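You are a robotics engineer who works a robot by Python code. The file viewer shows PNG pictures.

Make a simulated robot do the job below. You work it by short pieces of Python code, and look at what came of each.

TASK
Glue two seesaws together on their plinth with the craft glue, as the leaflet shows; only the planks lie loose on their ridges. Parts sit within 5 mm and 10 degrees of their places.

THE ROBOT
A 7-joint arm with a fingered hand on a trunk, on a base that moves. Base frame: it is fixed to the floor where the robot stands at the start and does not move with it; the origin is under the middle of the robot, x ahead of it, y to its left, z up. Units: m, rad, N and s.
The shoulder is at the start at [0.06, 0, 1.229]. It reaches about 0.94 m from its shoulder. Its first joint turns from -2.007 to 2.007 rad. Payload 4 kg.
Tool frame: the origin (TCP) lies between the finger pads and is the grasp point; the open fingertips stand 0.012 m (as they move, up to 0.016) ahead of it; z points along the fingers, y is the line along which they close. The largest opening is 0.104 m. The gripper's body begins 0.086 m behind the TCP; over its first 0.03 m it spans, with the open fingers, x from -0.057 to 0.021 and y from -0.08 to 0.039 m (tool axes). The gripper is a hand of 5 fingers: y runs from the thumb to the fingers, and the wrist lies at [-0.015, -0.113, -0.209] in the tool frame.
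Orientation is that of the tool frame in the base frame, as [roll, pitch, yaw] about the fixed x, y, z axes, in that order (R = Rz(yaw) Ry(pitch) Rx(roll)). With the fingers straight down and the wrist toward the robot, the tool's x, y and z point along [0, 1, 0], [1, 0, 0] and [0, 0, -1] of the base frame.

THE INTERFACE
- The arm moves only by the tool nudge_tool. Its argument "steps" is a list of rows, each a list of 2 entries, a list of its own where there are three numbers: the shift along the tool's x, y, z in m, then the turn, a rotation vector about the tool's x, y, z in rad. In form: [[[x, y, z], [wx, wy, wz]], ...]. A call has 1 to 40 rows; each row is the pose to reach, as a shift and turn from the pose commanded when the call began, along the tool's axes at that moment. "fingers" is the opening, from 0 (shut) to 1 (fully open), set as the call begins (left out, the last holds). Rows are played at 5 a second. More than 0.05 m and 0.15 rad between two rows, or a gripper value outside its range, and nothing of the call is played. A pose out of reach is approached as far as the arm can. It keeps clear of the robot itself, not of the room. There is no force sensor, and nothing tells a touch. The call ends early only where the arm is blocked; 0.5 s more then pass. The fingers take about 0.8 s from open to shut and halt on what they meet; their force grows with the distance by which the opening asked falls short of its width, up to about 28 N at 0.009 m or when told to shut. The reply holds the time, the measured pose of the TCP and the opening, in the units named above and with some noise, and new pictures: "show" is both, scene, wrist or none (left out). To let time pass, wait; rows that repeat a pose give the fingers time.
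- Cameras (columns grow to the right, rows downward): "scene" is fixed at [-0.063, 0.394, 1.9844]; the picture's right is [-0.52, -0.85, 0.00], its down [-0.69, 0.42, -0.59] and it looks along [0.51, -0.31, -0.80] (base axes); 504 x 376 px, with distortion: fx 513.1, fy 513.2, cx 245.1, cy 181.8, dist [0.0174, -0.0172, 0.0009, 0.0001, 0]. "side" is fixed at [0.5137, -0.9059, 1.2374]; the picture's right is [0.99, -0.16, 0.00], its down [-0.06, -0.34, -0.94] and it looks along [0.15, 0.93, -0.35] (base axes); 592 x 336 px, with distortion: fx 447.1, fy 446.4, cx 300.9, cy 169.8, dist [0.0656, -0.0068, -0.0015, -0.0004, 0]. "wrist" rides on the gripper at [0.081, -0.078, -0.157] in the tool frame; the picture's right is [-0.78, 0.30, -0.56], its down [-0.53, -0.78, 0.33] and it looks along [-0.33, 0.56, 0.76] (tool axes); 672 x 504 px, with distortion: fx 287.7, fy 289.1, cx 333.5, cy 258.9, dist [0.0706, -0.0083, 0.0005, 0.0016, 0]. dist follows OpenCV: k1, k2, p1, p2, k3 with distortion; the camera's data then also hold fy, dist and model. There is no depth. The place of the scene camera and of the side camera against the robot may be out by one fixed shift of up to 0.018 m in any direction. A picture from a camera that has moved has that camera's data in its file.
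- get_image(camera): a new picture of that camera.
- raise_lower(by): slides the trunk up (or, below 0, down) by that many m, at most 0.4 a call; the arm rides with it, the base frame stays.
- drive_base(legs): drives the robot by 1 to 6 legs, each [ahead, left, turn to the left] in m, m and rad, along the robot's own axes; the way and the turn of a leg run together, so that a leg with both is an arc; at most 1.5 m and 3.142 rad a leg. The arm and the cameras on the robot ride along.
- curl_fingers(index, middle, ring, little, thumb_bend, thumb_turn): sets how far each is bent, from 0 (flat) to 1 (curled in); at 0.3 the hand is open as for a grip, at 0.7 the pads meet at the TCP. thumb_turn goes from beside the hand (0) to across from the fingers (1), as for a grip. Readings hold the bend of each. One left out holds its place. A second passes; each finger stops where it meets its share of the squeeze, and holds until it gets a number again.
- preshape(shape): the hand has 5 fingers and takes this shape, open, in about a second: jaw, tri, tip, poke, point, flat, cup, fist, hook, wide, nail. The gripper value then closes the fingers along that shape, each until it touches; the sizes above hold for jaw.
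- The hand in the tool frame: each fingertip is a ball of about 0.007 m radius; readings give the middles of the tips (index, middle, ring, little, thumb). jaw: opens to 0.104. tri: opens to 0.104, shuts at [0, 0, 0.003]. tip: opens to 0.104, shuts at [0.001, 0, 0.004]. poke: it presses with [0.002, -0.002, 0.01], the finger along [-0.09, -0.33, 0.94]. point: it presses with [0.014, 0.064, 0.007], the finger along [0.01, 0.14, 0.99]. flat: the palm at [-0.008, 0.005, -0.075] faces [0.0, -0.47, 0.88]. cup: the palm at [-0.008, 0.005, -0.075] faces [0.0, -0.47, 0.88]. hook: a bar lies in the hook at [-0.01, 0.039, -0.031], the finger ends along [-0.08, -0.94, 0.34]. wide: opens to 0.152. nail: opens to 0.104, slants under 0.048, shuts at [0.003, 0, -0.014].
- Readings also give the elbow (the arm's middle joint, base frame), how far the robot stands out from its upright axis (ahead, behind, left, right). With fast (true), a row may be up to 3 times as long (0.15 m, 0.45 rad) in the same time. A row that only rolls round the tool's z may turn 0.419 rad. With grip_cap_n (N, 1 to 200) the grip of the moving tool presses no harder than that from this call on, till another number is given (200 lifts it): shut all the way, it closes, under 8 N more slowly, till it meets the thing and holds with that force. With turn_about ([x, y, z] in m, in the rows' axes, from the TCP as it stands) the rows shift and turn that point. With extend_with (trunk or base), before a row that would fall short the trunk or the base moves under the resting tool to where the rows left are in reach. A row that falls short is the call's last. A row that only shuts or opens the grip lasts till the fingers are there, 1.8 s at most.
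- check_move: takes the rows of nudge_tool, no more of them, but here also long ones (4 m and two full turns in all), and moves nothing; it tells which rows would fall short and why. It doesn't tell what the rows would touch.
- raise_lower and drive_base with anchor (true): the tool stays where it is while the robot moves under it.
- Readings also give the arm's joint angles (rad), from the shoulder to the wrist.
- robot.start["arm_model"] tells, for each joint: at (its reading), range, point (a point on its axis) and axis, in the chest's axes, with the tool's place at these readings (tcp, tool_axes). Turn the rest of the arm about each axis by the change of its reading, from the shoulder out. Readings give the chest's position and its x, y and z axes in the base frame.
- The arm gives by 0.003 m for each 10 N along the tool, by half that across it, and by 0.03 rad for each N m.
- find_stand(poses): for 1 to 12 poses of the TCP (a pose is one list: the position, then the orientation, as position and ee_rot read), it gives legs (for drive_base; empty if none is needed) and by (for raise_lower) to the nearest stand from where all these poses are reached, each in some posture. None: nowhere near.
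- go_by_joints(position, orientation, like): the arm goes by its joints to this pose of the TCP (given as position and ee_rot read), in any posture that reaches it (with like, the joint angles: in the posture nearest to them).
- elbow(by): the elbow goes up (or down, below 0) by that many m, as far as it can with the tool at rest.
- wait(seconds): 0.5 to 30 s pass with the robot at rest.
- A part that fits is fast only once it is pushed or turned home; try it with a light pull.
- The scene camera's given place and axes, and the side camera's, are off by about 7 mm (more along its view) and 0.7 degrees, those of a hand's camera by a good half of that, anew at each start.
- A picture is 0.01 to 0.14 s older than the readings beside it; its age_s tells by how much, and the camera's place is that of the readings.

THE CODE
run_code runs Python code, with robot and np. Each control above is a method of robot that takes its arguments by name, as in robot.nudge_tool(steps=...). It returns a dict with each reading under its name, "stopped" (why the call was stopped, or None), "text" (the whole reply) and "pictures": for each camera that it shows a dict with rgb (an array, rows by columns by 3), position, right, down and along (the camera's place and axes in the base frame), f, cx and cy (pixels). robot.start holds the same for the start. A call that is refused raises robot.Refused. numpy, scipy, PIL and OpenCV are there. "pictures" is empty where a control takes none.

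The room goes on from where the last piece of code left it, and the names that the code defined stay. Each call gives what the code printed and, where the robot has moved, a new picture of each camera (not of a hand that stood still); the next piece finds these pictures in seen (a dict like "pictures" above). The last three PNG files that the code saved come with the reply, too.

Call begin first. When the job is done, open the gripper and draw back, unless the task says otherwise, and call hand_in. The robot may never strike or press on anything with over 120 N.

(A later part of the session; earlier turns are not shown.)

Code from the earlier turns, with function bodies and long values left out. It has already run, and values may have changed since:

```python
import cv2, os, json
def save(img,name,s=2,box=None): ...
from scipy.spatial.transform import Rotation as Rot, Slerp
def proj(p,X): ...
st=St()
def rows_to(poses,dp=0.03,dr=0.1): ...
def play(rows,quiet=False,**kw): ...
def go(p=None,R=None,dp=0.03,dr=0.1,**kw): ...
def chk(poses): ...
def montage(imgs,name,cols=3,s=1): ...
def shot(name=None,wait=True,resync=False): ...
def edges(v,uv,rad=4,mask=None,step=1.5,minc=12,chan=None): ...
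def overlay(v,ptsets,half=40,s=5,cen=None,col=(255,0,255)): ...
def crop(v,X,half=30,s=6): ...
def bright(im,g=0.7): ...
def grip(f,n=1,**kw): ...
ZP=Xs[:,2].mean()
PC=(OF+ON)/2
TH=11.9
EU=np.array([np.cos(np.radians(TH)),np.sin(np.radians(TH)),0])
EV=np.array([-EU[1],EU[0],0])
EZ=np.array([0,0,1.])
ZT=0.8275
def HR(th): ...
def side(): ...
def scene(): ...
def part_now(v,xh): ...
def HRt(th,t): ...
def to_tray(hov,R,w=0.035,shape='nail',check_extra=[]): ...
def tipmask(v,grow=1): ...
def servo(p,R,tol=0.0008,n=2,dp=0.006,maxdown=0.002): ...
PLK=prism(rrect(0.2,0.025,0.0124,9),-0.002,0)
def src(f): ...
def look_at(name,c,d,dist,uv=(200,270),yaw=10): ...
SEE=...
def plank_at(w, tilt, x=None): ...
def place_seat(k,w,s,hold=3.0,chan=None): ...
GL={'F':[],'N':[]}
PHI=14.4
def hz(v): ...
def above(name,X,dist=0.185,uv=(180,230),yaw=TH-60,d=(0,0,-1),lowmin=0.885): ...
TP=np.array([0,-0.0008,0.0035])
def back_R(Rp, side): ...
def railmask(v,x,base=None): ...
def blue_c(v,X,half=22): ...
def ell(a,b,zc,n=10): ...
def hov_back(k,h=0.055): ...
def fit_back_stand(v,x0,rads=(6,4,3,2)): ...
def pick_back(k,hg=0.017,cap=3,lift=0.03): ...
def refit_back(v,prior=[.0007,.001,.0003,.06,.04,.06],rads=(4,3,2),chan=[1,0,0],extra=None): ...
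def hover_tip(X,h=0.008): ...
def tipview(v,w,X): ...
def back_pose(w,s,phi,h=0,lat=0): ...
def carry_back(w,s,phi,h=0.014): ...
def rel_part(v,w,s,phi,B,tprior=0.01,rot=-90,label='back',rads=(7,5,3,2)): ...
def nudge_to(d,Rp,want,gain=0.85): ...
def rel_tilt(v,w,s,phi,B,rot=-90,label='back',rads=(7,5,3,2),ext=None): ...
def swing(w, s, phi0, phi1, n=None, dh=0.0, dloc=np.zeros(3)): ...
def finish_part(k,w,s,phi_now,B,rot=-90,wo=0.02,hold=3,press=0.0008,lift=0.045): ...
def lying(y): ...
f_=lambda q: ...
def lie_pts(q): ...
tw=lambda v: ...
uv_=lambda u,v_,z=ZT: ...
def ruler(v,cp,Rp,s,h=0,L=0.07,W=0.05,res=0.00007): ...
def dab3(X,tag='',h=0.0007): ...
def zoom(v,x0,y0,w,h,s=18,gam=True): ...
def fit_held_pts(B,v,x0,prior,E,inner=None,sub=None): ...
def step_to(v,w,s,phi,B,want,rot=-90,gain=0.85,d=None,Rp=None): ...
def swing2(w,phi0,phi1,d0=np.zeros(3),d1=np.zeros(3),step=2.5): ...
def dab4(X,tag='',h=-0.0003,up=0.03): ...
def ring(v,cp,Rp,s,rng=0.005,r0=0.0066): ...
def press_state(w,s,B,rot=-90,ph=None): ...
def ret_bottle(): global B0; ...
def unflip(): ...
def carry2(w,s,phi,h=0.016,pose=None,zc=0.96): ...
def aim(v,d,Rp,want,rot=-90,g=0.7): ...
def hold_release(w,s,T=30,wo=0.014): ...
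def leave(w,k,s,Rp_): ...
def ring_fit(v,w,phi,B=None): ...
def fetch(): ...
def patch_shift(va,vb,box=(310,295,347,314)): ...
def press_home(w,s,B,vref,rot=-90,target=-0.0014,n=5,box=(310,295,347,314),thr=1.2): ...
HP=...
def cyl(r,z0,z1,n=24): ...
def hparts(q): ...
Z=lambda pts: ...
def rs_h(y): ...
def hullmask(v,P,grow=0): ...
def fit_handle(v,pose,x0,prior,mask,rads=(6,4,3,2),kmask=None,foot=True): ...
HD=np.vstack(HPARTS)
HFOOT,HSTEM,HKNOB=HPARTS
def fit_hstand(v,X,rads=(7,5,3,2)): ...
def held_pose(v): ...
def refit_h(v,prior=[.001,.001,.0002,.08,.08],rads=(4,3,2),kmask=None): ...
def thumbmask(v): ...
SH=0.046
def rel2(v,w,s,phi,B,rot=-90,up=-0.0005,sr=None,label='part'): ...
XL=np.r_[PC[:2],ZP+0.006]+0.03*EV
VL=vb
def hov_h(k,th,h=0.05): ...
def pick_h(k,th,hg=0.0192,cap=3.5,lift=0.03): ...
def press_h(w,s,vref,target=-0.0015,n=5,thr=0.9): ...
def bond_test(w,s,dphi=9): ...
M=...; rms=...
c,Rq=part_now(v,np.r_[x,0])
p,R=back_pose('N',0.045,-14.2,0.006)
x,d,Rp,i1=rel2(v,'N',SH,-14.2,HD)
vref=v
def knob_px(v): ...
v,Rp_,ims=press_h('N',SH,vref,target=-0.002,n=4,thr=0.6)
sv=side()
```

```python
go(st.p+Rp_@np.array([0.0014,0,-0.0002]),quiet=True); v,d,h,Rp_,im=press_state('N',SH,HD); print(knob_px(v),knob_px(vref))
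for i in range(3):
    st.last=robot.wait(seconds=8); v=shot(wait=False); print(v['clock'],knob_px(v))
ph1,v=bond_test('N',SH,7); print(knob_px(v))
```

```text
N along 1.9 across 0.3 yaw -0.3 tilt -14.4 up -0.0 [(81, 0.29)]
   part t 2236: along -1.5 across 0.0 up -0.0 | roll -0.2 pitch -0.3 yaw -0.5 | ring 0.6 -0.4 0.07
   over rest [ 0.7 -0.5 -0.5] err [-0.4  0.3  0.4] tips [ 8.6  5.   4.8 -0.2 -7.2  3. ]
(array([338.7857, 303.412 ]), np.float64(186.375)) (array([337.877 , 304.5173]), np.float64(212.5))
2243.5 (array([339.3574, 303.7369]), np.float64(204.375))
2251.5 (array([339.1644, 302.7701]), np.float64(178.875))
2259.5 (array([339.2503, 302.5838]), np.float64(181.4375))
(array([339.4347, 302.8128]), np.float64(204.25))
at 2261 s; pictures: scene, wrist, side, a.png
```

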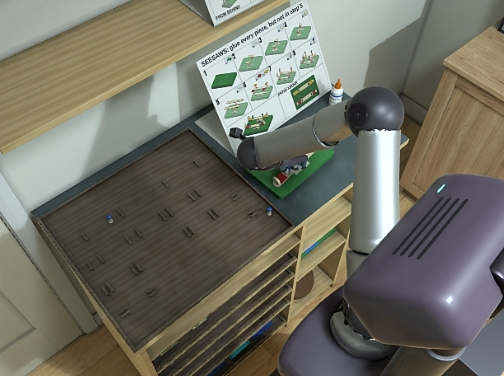

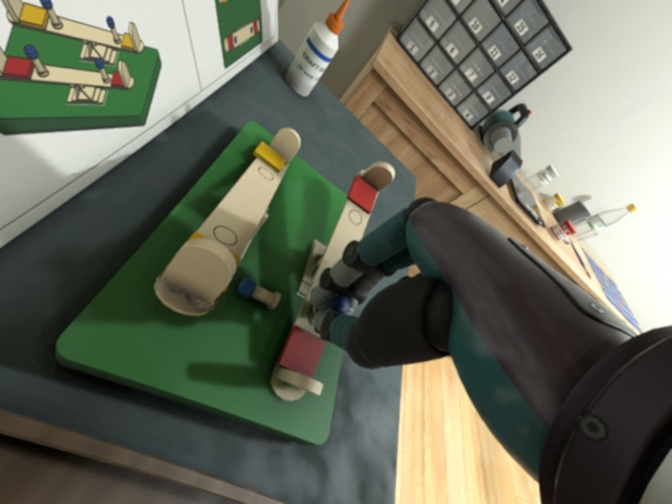

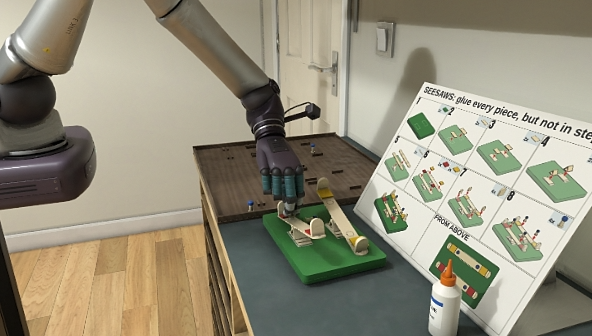

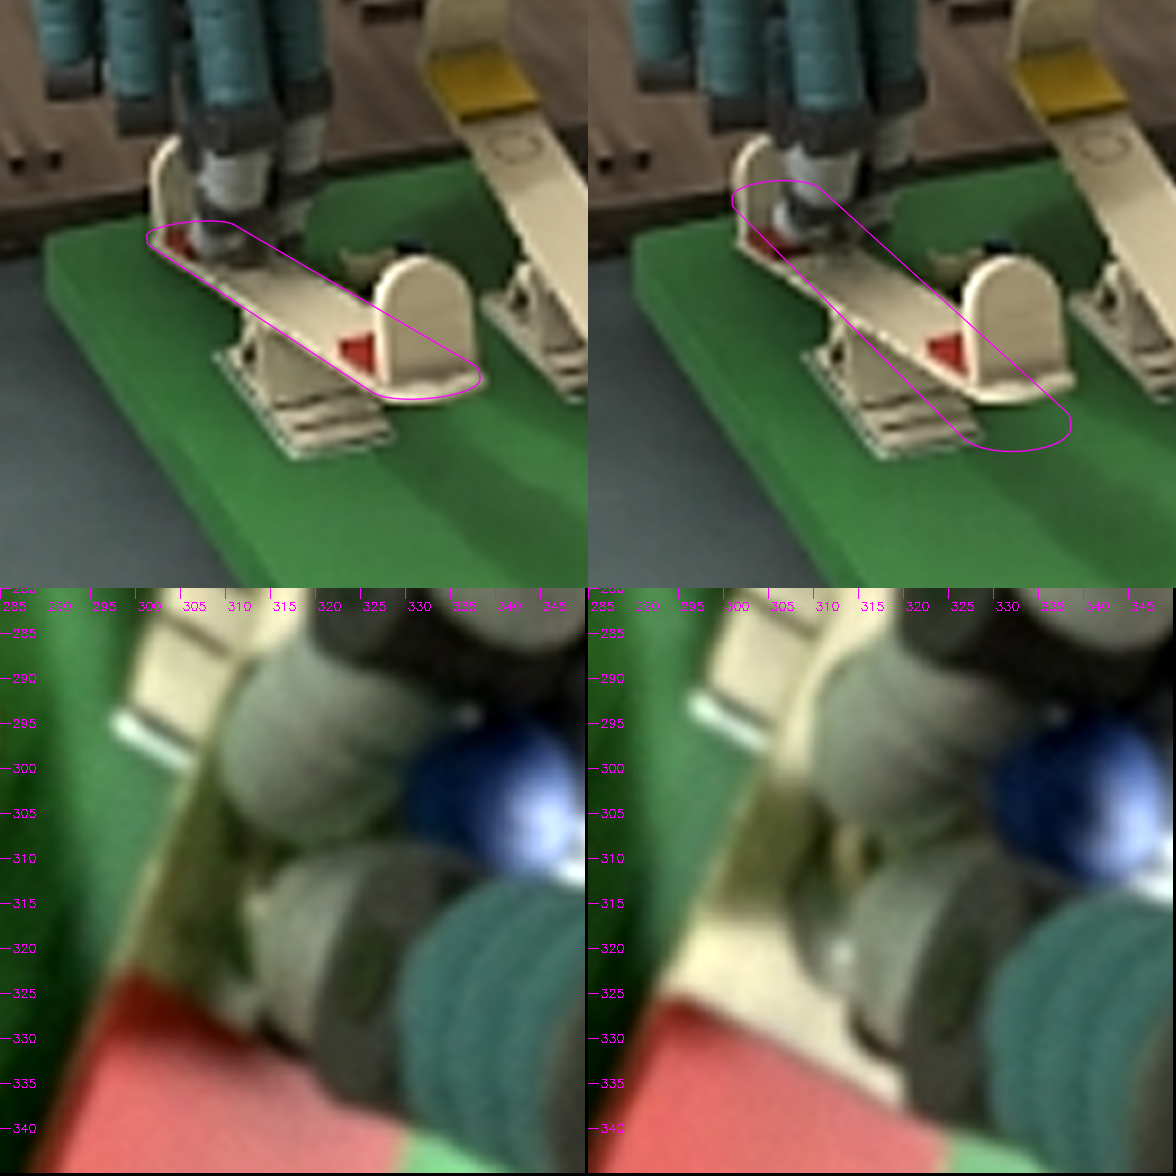

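```python
st.xh=np.array([0.0,0.0005,0.0128,0.02,0.02,0])
SPH=uv_(0.575,-0.055)
R=HR(-20)@Rot.from_rotvec(-st.xh[3:]).as_matrix(); pt=SPH-R@st.xh[:3]
go(st.p+[0,0,0.03],dp=0.01,quiet=True)
path=[(np.r_[st.p[:2],0.955],st.R),(np.r_[pt[:2],0.93],R),(pt+[0,0,0.012],R)]; c_=chk(path+[(pt,R)]); assert c_.startswith('every'),c_
play(rows_to(path,0.03,0.13),quiet=True); v=shot(resync=True)
x,rms,M=fit_handle(v,held_pose(v),st.xh[:5],[.0007,.0007,.002,.015,.015],tipmask(v,0),(5,3,2),kmask=thumbmask(v),foot=False); print(np.round(x[:3]*1000,1),np.degrees(x[3:]).round(1),rms)
v=servo(pt+[0,0,0.004],R,dp=0.004,n=1); k0=knob_px(v)[0]; ims=[zoom(v,295,285,60,55,8)]
for i in range(5):
    go(st.p-[0,0,0.0012],quiet=True); v=shot(); c,_=part_now(v,st.xh); sh=knob_px(v)[0]-k0; print('base over tray',round((c[2]-ZT)*1000,1),np.round(sh,2),np.round((v['p']-st.p)*1000,1))
    if np.linalg.norm(sh)>0.5 or c[2]<ZT+0.0003: break
ims.append(zoom(v,295,285,60,55,8))
montage(ims+[crop(side(),c,20,12)],'a.png',cols=3)
```

```text
[-0.2  0.7 10.9] [1.1 1.1] [(30, -0.22, 0.5), (0, 0, 0)]
base over tray 2.4 [-0. -0.] [ 2.5 -1.6 -1.1]
base over tray 2.0 [0.03 0.01] [ 1.7 -1.9 -0.2]
base over tray 0.0 [ 0.03 -0.01] [ 1.4 -2.1 -1. ]
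at 2271 s; pictures: scene, wrist, side, a.png
```

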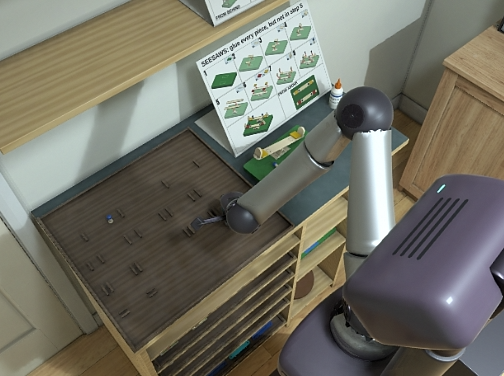

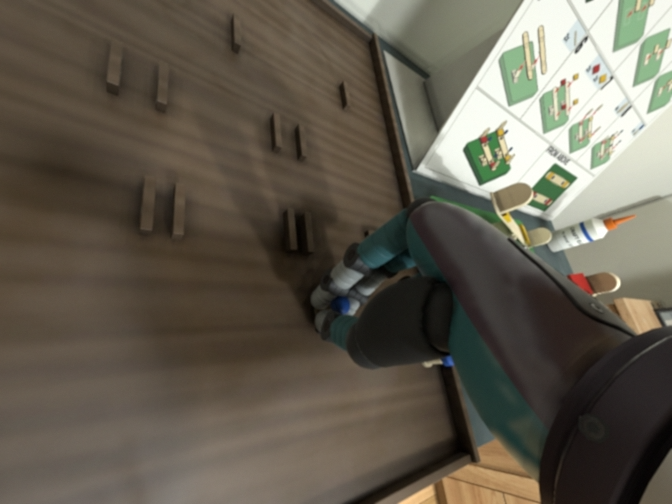

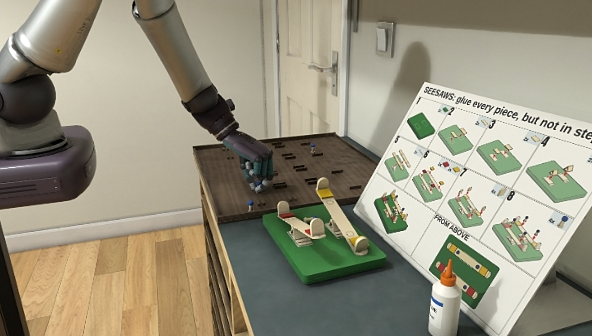

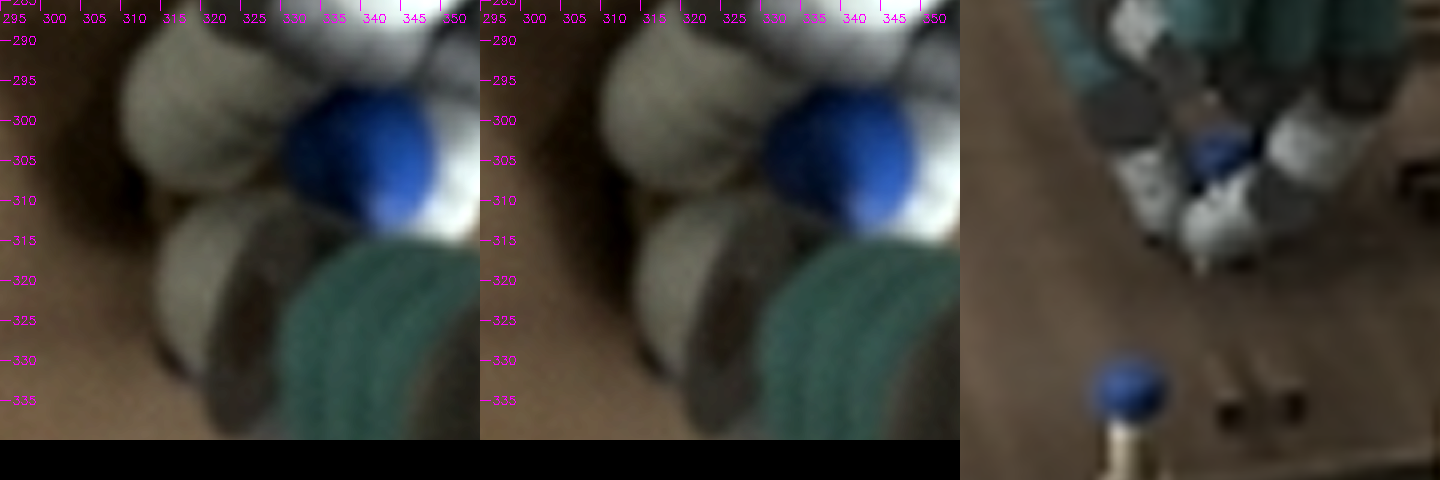

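```python
go(st.p-[0,0,0.001],quiet=True); v=shot(); c,_=part_now(v,st.xh); print((c[2]-ZT)*1000,knob_px(v)[0]-k0)
grip(0.026/0.104); v=shot(); ims=[bright(crop(v,c+[0,0,.012],35,7))]
go(st.p+[0,0,0.02],dp=0.005,quiet=True); go(st.p+[0,0,0.025],dp=0.012,quiet=True); v=shot(resync=True)
x,rms,M=fit_hstand(v,c); print(x,rms); HP['hC'][:2]=x[:2]
montage(ims+[bright(overlay(v,M,35,7))],'a.png',cols=2)
```

```text
-0.06428290201709874 [0.2714 0.2099]
[0.5806 0.0431 0.    ] [(35, 0.11, 0.14), (20, 0.07, 0.22)]
at 2277 s; pictures: scene, wrist, side, a.png
```

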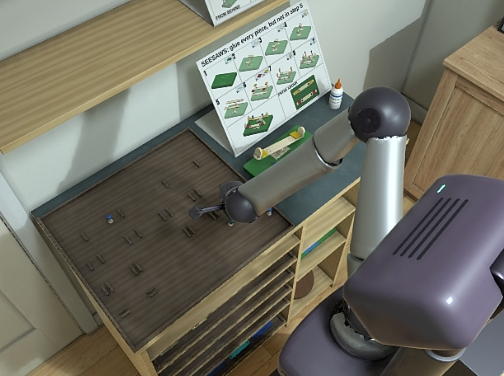

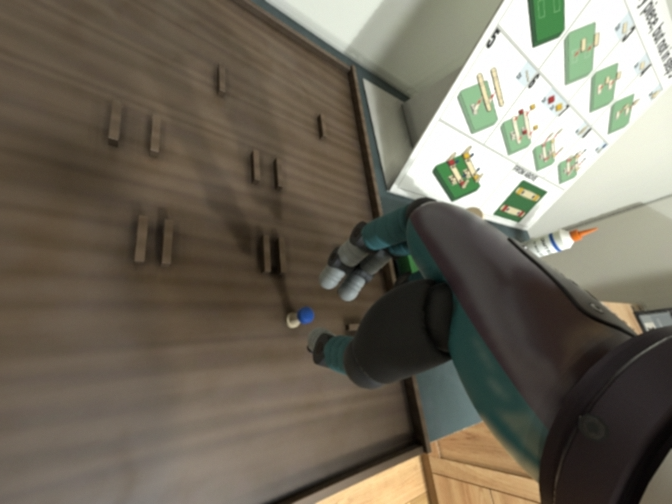

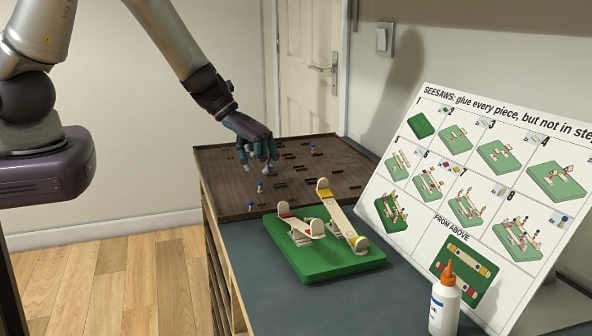

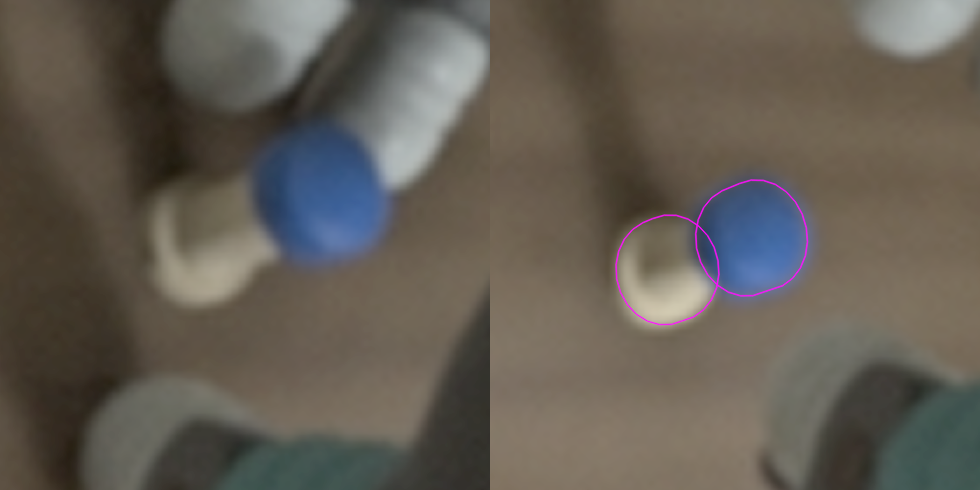

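```python
import time
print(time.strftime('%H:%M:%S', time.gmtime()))
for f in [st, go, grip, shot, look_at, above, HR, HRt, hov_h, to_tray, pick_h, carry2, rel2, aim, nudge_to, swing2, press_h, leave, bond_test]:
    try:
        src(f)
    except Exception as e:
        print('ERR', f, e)
print(st())
```

```text
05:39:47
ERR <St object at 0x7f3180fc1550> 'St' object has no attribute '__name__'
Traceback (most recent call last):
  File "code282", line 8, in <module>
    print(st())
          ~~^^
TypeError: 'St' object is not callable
at 2277 s; pictures: none, as the robot has not moved
```

```python
sc_=scene(); sd_=side()
montage([bright(crop(sc_,np.r_[PC[:2],ZP],70,5)),bright(crop(sd_,np.r_[PC[:2],ZP+0.02],70,5))],'a.png',cols=2)
save(cv2.resize(VL['rgb'],None,fx=2,fy=2,interpolation=cv2.INTER_CUBIC),'b.png')
print(SEE['F']['x'],SEE['N']['x'],GL)
```

```text
[-0.0013  0.0027 -0.0087  0.2374  0.    ] [ 0.0004 -0.0003 -0.0175 -0.2443  0.    ] {'F': [('yB', 0.0712), ('yA', -0.0712), ('kD', 0.0885), ('kC', -0.0882)], 'N': [('rA', 0.0712), ('rB', -0.0712), ('kB', -0.0868), ('kA', 0.089)]}
at 2277 s; pictures: a.png
```

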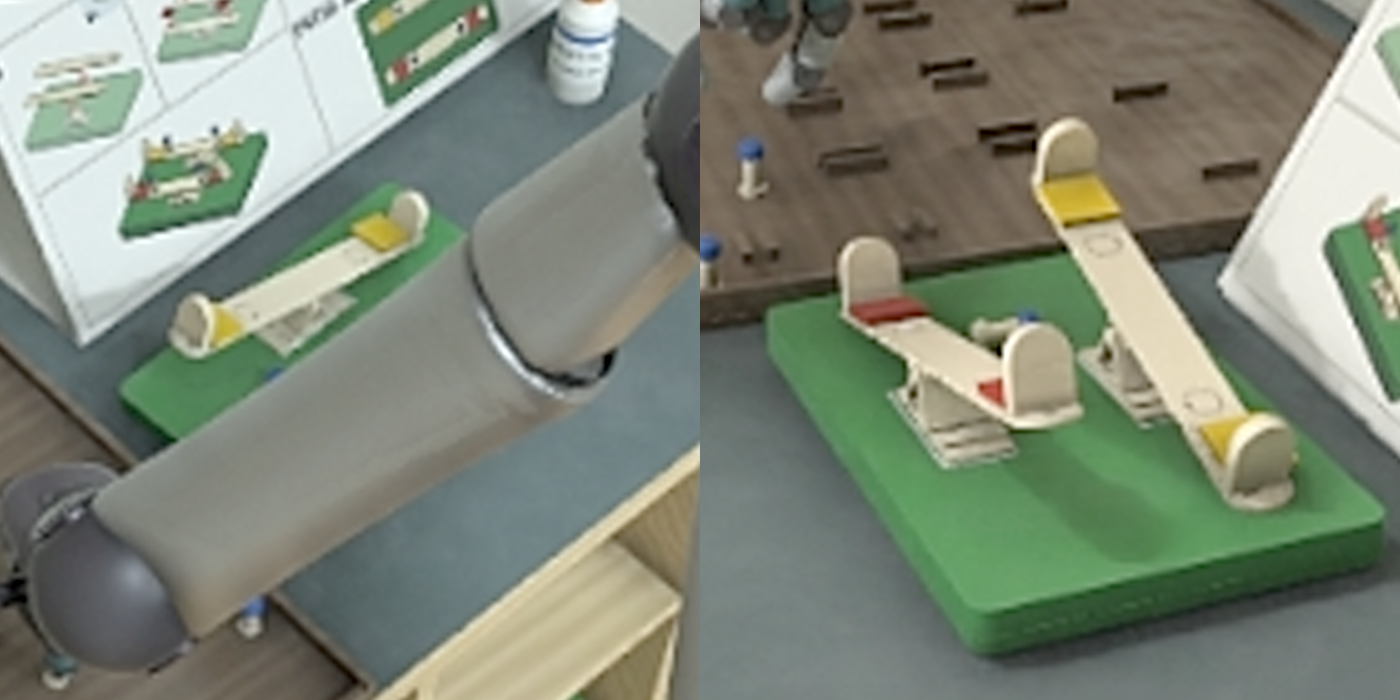

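```python
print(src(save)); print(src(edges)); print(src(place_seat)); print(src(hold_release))
def lie_pose(z0):
    def f(x):
        a=np.array([np.cos(x[2]),np.sin(x[2]),0.]); R=np.c_[EZ,np.cross(a,EZ),a]
        return np.array([x[0],x[1],z0+0.006+x[3]])-a*0.010,R
    return f
def fit_lie(v,x0,z0,mask=None,rads=(7,5,3,2),prior=[.004,.004,.3,.0001]):
    m=tipmask(v,0) if mask is None else mask
    x,rms,M=fit_handle(v,lie_pose(z0),x0,prior,m,rads,kmask=m); c,R=lie_pose(z0)(x)
    return x,rms,M+[HSTEM@R.T+c]
xl,rms,M=fit_lie(VL,[XL[0],XL[1],np.radians(TH),0],ZP,mask=np.zeros((504,672),'u1'))
print(xl,np.degrees(xl[2]),rms,(np.r_[xl[:2],0]-np.r_[PC[:2],0])@np.c_[EU,EV])
montage([bright(overlay(VL,M,30,10)),bright(crop(VL,XL,100,3)),bright(overlay(sd_,M,25,12))],'a.png',cols=3)
```

```text
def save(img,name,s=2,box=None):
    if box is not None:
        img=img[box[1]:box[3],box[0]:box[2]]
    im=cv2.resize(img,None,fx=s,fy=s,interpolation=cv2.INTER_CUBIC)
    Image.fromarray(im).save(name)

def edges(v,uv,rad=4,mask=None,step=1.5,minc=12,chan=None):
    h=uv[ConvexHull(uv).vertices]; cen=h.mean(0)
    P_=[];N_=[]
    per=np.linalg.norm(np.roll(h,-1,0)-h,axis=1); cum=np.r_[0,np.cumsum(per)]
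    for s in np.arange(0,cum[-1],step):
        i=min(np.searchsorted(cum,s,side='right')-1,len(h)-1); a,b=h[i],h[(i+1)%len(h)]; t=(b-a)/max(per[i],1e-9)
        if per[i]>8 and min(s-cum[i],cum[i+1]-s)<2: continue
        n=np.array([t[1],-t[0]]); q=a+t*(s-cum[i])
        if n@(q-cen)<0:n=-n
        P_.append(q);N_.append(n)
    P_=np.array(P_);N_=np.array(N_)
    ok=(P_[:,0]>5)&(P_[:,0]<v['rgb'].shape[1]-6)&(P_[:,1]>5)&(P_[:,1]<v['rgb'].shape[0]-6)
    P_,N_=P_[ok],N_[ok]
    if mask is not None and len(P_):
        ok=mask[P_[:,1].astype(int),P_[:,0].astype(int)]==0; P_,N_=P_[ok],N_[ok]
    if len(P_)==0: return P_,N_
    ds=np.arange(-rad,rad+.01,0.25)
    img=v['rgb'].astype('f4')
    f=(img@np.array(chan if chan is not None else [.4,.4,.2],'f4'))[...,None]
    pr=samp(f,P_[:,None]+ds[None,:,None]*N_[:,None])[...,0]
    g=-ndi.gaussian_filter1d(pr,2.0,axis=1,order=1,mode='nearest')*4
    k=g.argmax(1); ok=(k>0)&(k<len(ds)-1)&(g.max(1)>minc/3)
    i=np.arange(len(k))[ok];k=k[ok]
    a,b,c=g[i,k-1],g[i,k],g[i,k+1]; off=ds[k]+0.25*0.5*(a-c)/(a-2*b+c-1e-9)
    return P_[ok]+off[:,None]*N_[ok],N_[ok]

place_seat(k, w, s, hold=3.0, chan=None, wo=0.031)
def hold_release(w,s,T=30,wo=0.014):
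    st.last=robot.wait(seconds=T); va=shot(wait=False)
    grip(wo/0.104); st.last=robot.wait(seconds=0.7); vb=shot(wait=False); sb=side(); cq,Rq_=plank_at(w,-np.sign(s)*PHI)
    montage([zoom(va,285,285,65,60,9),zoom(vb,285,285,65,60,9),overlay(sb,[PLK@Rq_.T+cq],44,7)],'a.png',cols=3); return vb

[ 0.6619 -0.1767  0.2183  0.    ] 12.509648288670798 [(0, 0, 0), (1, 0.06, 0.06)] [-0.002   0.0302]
at 2277 s; pictures: a.png
```

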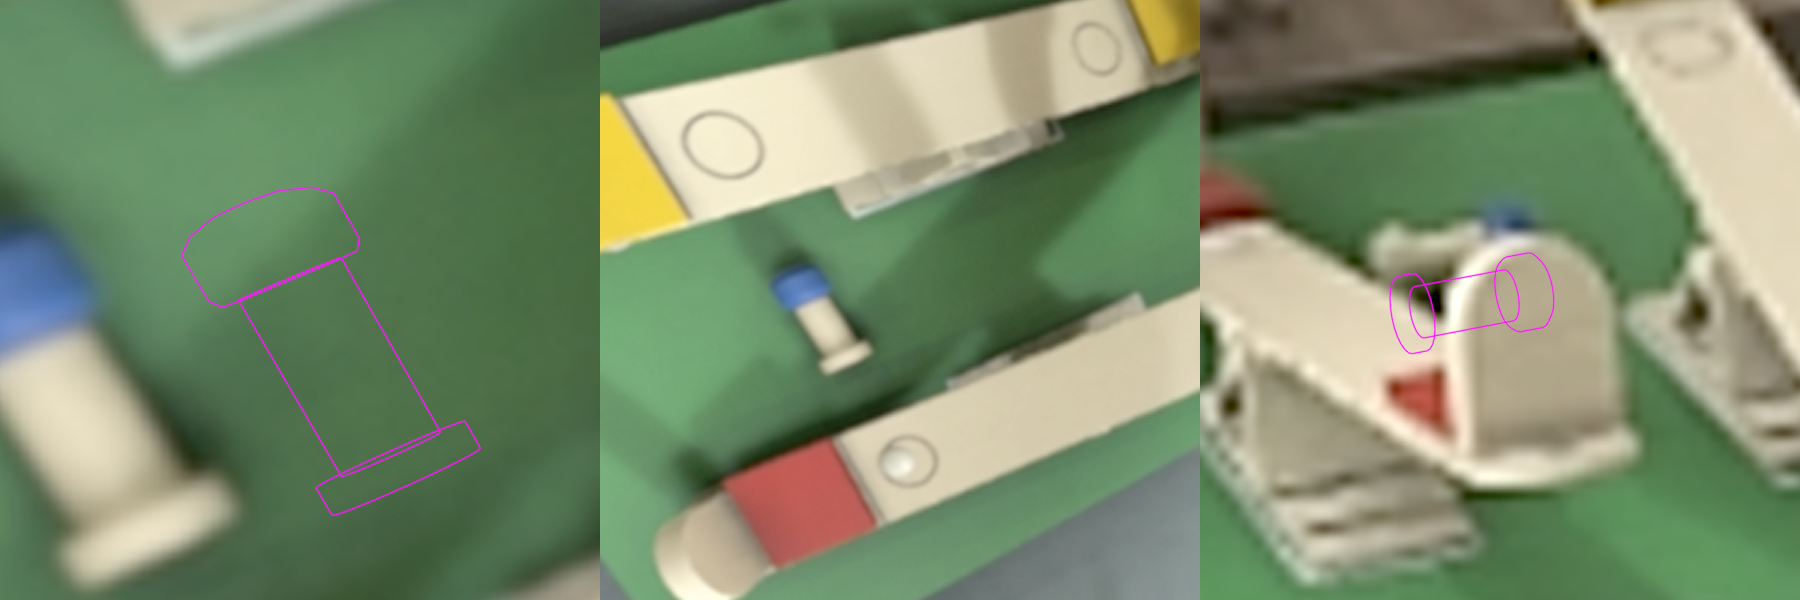

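```python
X=np.r_[PC[:2],0]+0.051*EV-0.0*EU
xl,rms,M=fit_lie(VL,[X[0],X[1],np.radians(TH),0],ZP,mask=np.zeros((504,672),'u1'),rads=(9,7,5,3,2))
print(xl,np.degrees(xl[2]),rms,(np.r_[xl[:2],0]-np.r_[PC[:2],0])@np.c_[EU,EV])
montage([bright(overlay(VL,M,30,10)),bright(overlay(sd_,M,25,12))],'a.png',cols=3)
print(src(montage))
st.last=robot.preshape(shape='tip'); print(st.last['fingertips'],st.last['bend'])
```

```text
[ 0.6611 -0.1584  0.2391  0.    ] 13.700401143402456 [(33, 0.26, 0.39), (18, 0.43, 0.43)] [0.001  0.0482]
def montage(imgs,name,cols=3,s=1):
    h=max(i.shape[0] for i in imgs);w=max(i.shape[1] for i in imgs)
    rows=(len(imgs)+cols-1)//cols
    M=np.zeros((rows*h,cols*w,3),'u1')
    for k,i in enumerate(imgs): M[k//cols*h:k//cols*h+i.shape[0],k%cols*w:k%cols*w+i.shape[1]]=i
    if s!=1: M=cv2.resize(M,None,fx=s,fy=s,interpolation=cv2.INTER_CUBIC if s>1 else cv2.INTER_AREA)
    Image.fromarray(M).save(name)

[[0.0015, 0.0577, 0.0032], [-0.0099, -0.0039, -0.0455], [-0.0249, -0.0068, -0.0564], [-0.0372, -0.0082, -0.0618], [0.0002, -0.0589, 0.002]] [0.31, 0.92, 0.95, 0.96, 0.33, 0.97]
at 2278 s; pictures: scene, wrist, side, a.png
```

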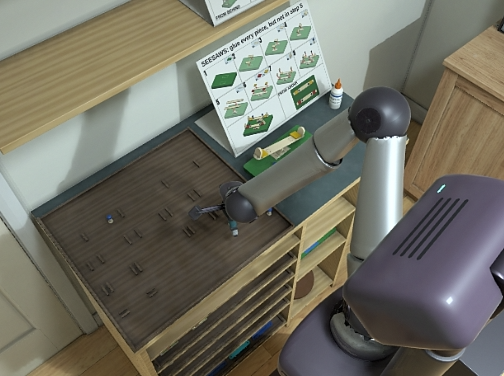

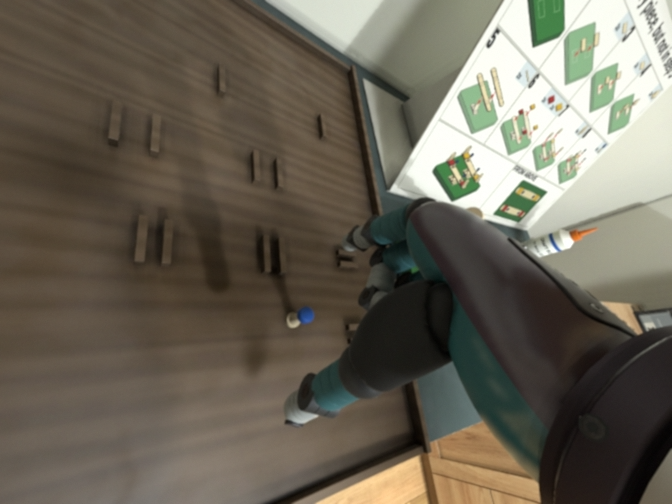

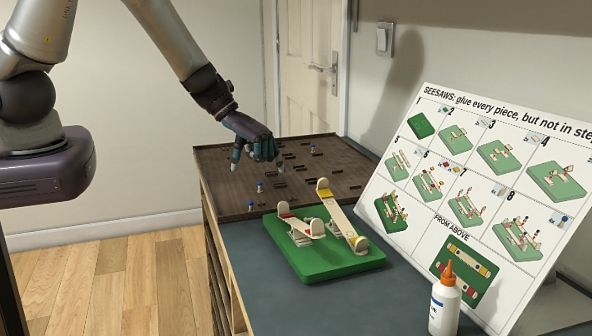

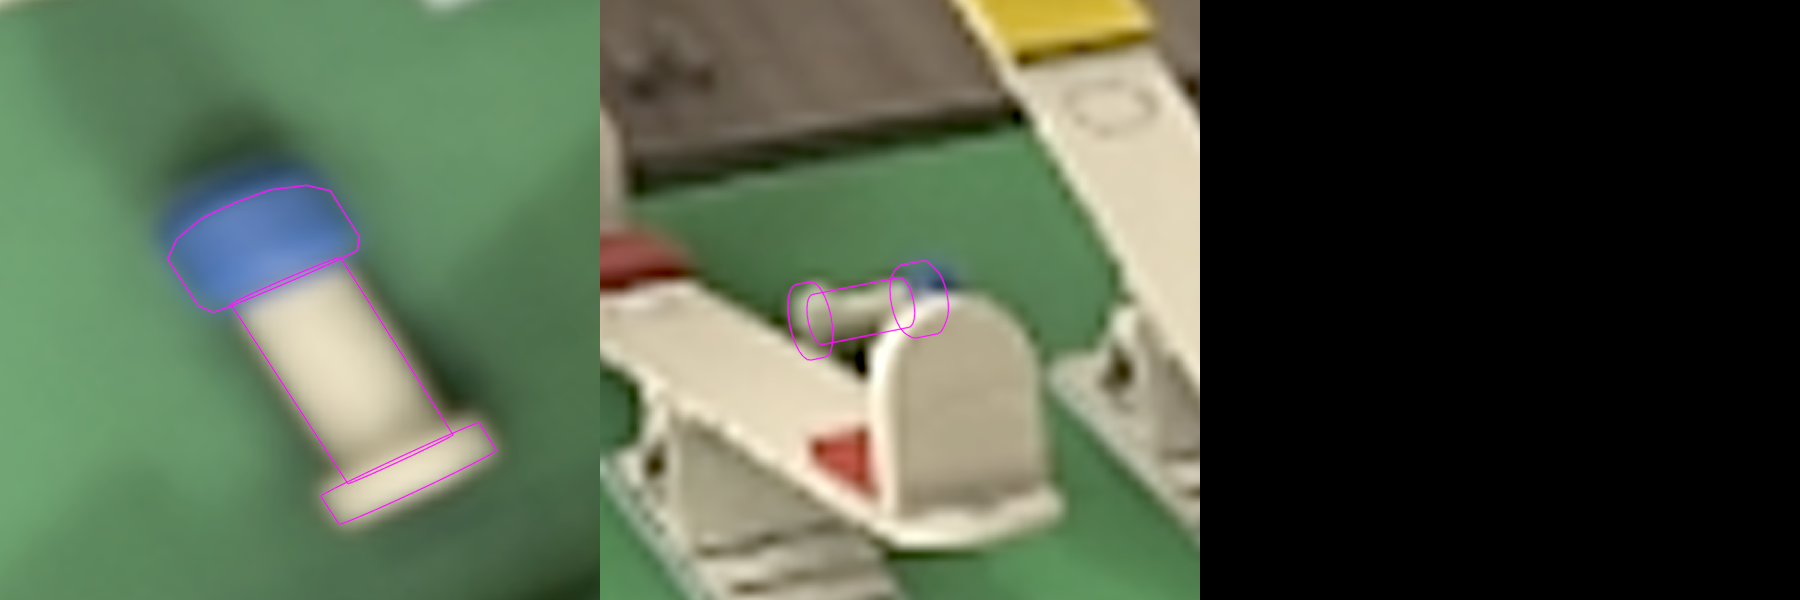

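```python
XL=np.array([xl[0],xl[1],ZP+0.006]); thl=np.degrees(xl[2])-90; Rl=HR(thl)
pg=np.array([XL[0],XL[1],ZP+0.0072])-Rl@TP
path=[(np.r_[st.p[:2],0.95],st.R),(np.r_[pg[:2],0.97],Rl),(pg+[0,0,0.055],Rl)]
print(chk(path+[(pg,Rl)]))
r=play(rows_to(path[:2],0.045,0.14),fingers=0.026/0.104,quiet=True); assert st.ok
r=go(pg+[0,0,0.05],Rl,dp=0.02); v=shot(resync=True); print(r['joint angles'],v['tips'])
x2,rms,M=fit_lie(v,xl,ZP); print(np.round((x2-xl)[:2]*1000,1),np.degrees(x2[2]),rms)
sd_=side()
montage([bright(overlay(v,M,45,7)),bright(crop(sd_,XL+[0,0,0.04],63,5)),bright(crop(v,XL,105,3))],'a.png',cols=3)
```

```text
every row is in reach
fingertips at the last pose, as now bent (base frame): [[0.677, -0.215, 0.849], [0.651, -0.158, 0.897], [0.636, -0.159, 0.908], [0.624, -0.161, 0.914], [0.647, -0.102, 0.85]]
t 2281.9 pos [ 0.6614 -0.1592  0.9044] err mm [ 0.1 -0.   1.2] rot 0.0031 w 0.0283
[0.756, 0.799, 0.71, 1.66, 1.799, -1.14, -1.059] [[-0.0001  0.0197  0.0032]
 [-0.0088 -0.0036 -0.0464]
 [-0.0249 -0.0068 -0.0564]
 [-0.0358 -0.008  -0.0624]
 [-0.0001 -0.0212  0.0034]]
[-0.2  0.7] 14.163017450045505 [(31, 0.06, 0.41), (18, 0.44, 0.44)]
at 2282 s; pictures: scene, wrist, side, a.png
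```

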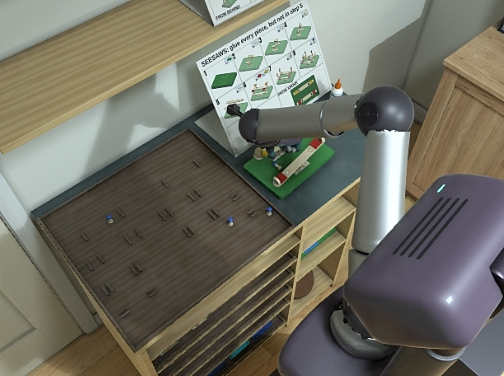

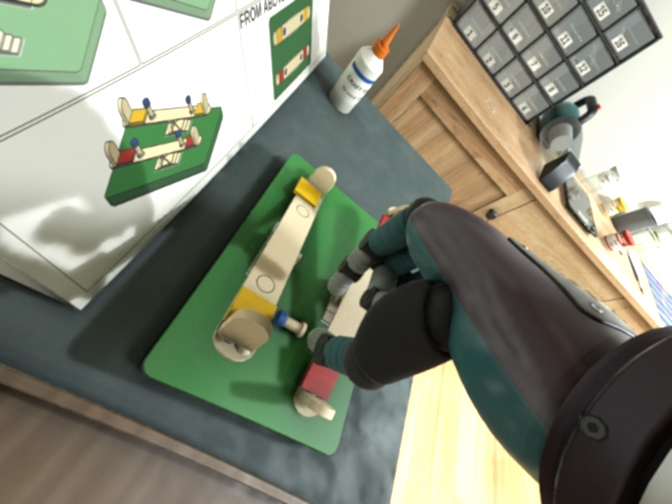

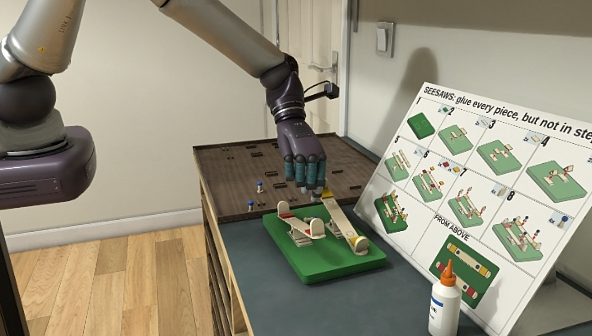

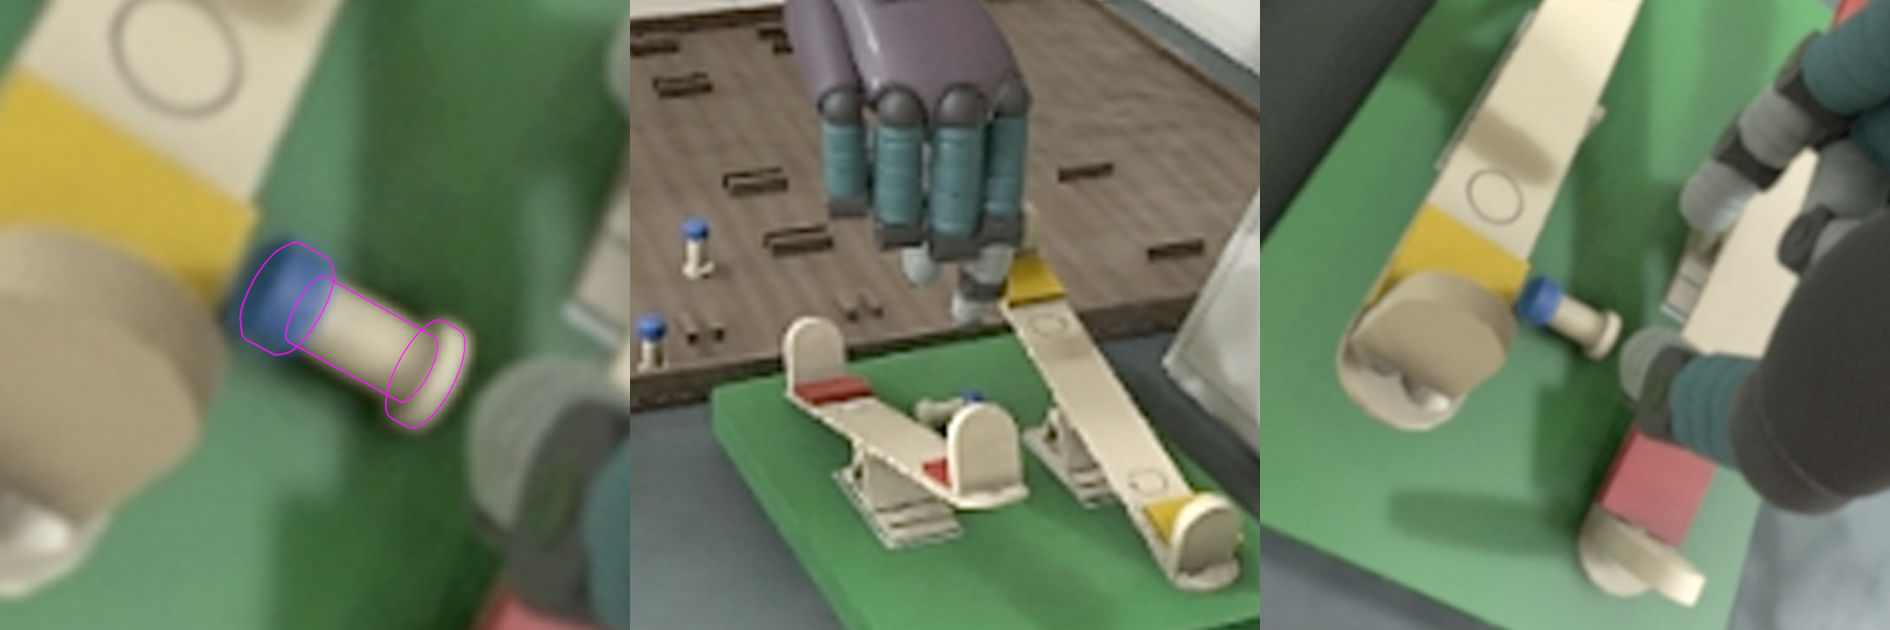

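```python
xl=x2; XL=np.array([xl[0],xl[1],ZP+0.006]); thl=np.degrees(xl[2])-90; Rl=HR(thl)
pg=np.array([XL[0],XL[1],ZP+0.0072])-Rl@TP
r=go(pg+[0,0,0.012],Rl,dp=0.008); v=shot(); err=v['p']-st.p; print(err)
x2,rms,M=fit_lie(v,xl,ZP,rads=(4,3,2)); print(np.round((x2-xl)[:2]*1000,1),np.degrees(x2[2]),rms, np.round(v['R'].T@(np.r_[x2[:2],ZP+0.006]-v['p'])*1000,1))
sd_=side()
montage([bright(overlay(v,M,45,7)),bright(crop(sd_,XL+[0,0,0.02],45,7)),bright(crop(v,XL,105,3))],'a.png',cols=3)
```

```text
t 2283.8 pos [ 0.6605 -0.1591  0.8637] err mm [-0.6 -0.6 -1.5] rot 0.0043 w 0.0283
[ 0.0002 -0.0014 -0.0018]
[ 0.5 -1.5] 14.30556067278398 [(21, -0.29, 0.65), (17, 0.08, 0.18)] [ 0.3 -0.6 14.9]
at 2284 s; pictures: scene, wrist, side, a.png
```

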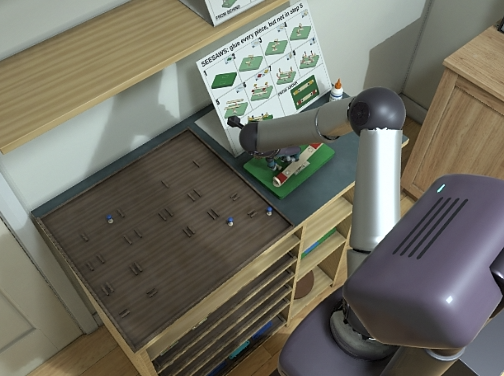

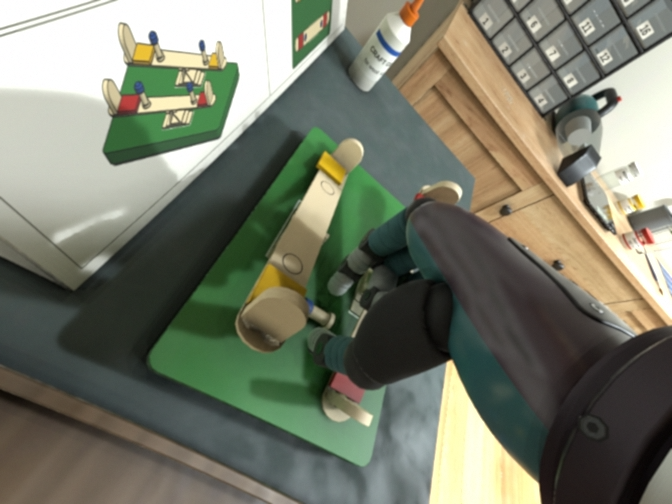

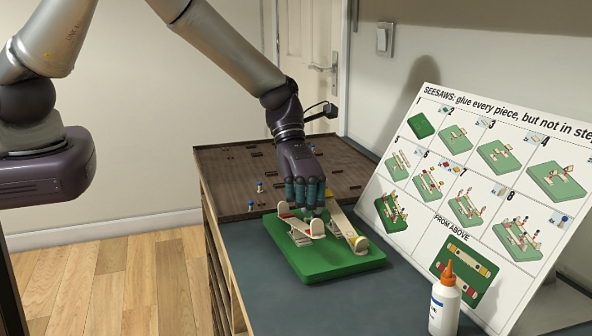

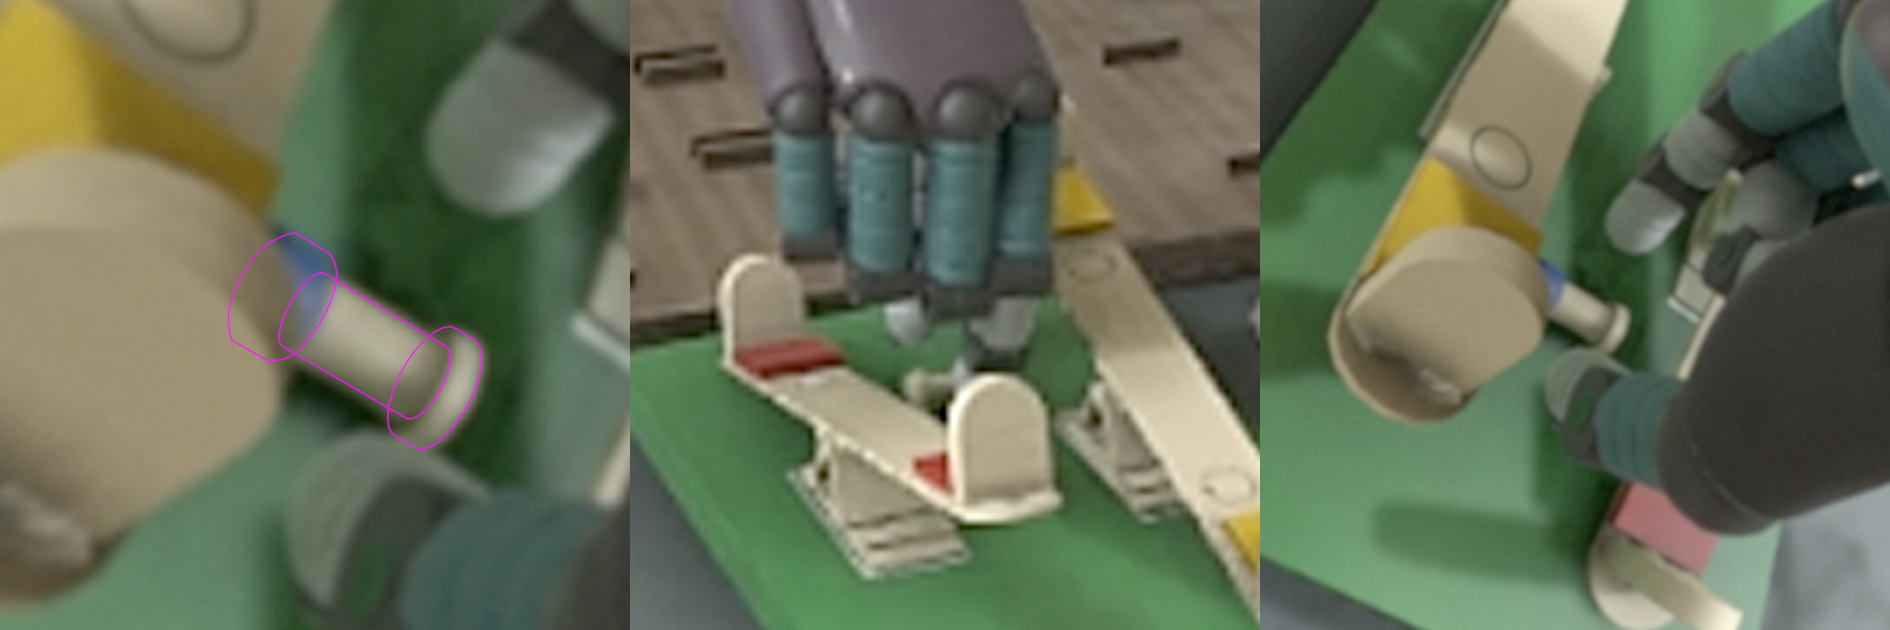

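```python
xl=x2
r=go(st.p+[0,0,-0.0095],Rl,dp=0.004); v=shot()
x2,rms,M=fit_lie(v,xl,ZP,rads=(4,3,2)); ca=v['R'].T@(np.r_[x2[:2],ZP+0.006]-v['p']); print(np.degrees(x2[2]),rms,np.round(ca*1000,1),v['tips'][[0,4]])
ims=[bright(overlay(v,M,40,6))]
if ca[2]>0.0056:
    go(st.p-[0,0,ca[2]-0.0047],quiet=True); v=shot(); x2,rms,M=fit_lie(v,xl,ZP,rads=(4,3,2)); ca=v['R'].T@(np.r_[x2[:2],ZP+0.006]-v['p']); print(np.round(ca*1000,1),v['tips'][[0,4]])
r=grip(0,grip_cap_n=3); v=shot(wait=False); print(r['gripper_width'],v['tips'][[0,4]]); ims.append(bright(crop(v,v['p'],40,6)))
go(st.p+[0,0,0.008],dp=0.004,quiet=True); v=shot(wait=False); print(st.last['gripper_width'],v['tips'][[0,4]]); ims.append(bright(crop(v,v['p'],40,6)))
ims.append(bright(crop(side(),XL+[0,0,0.02],40,6)))
montage(ims,'a.png',cols=4)
```

```text
t 2285.3 pos [ 0.6609 -0.1596  0.8552] err mm [-0.2 -1.1 -0.5] rot 0.0042 w 0.0283
15.103362238452576 [(0, 0, 0), (22, 0.1, 0.1)] [ 0.3 -0.7  6. ] [[-0.0001  0.0197  0.0032]
 [-0.0001 -0.0212  0.0034]]
[-0.   0.2  5.5] [[ 0.      0.0192  0.0032]
 [-0.0003 -0.0198  0.0037]]
0.0259 [[ 0.0011  0.0156  0.004 ]
 [ 0.     -0.0164  0.0024]]
0.0163 [[ 0.0007  0.0151  0.0041]
 [-0.0003 -0.0143  0.0033]]
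at 2289 s; pictures: scene, wrist, side, a.png
```

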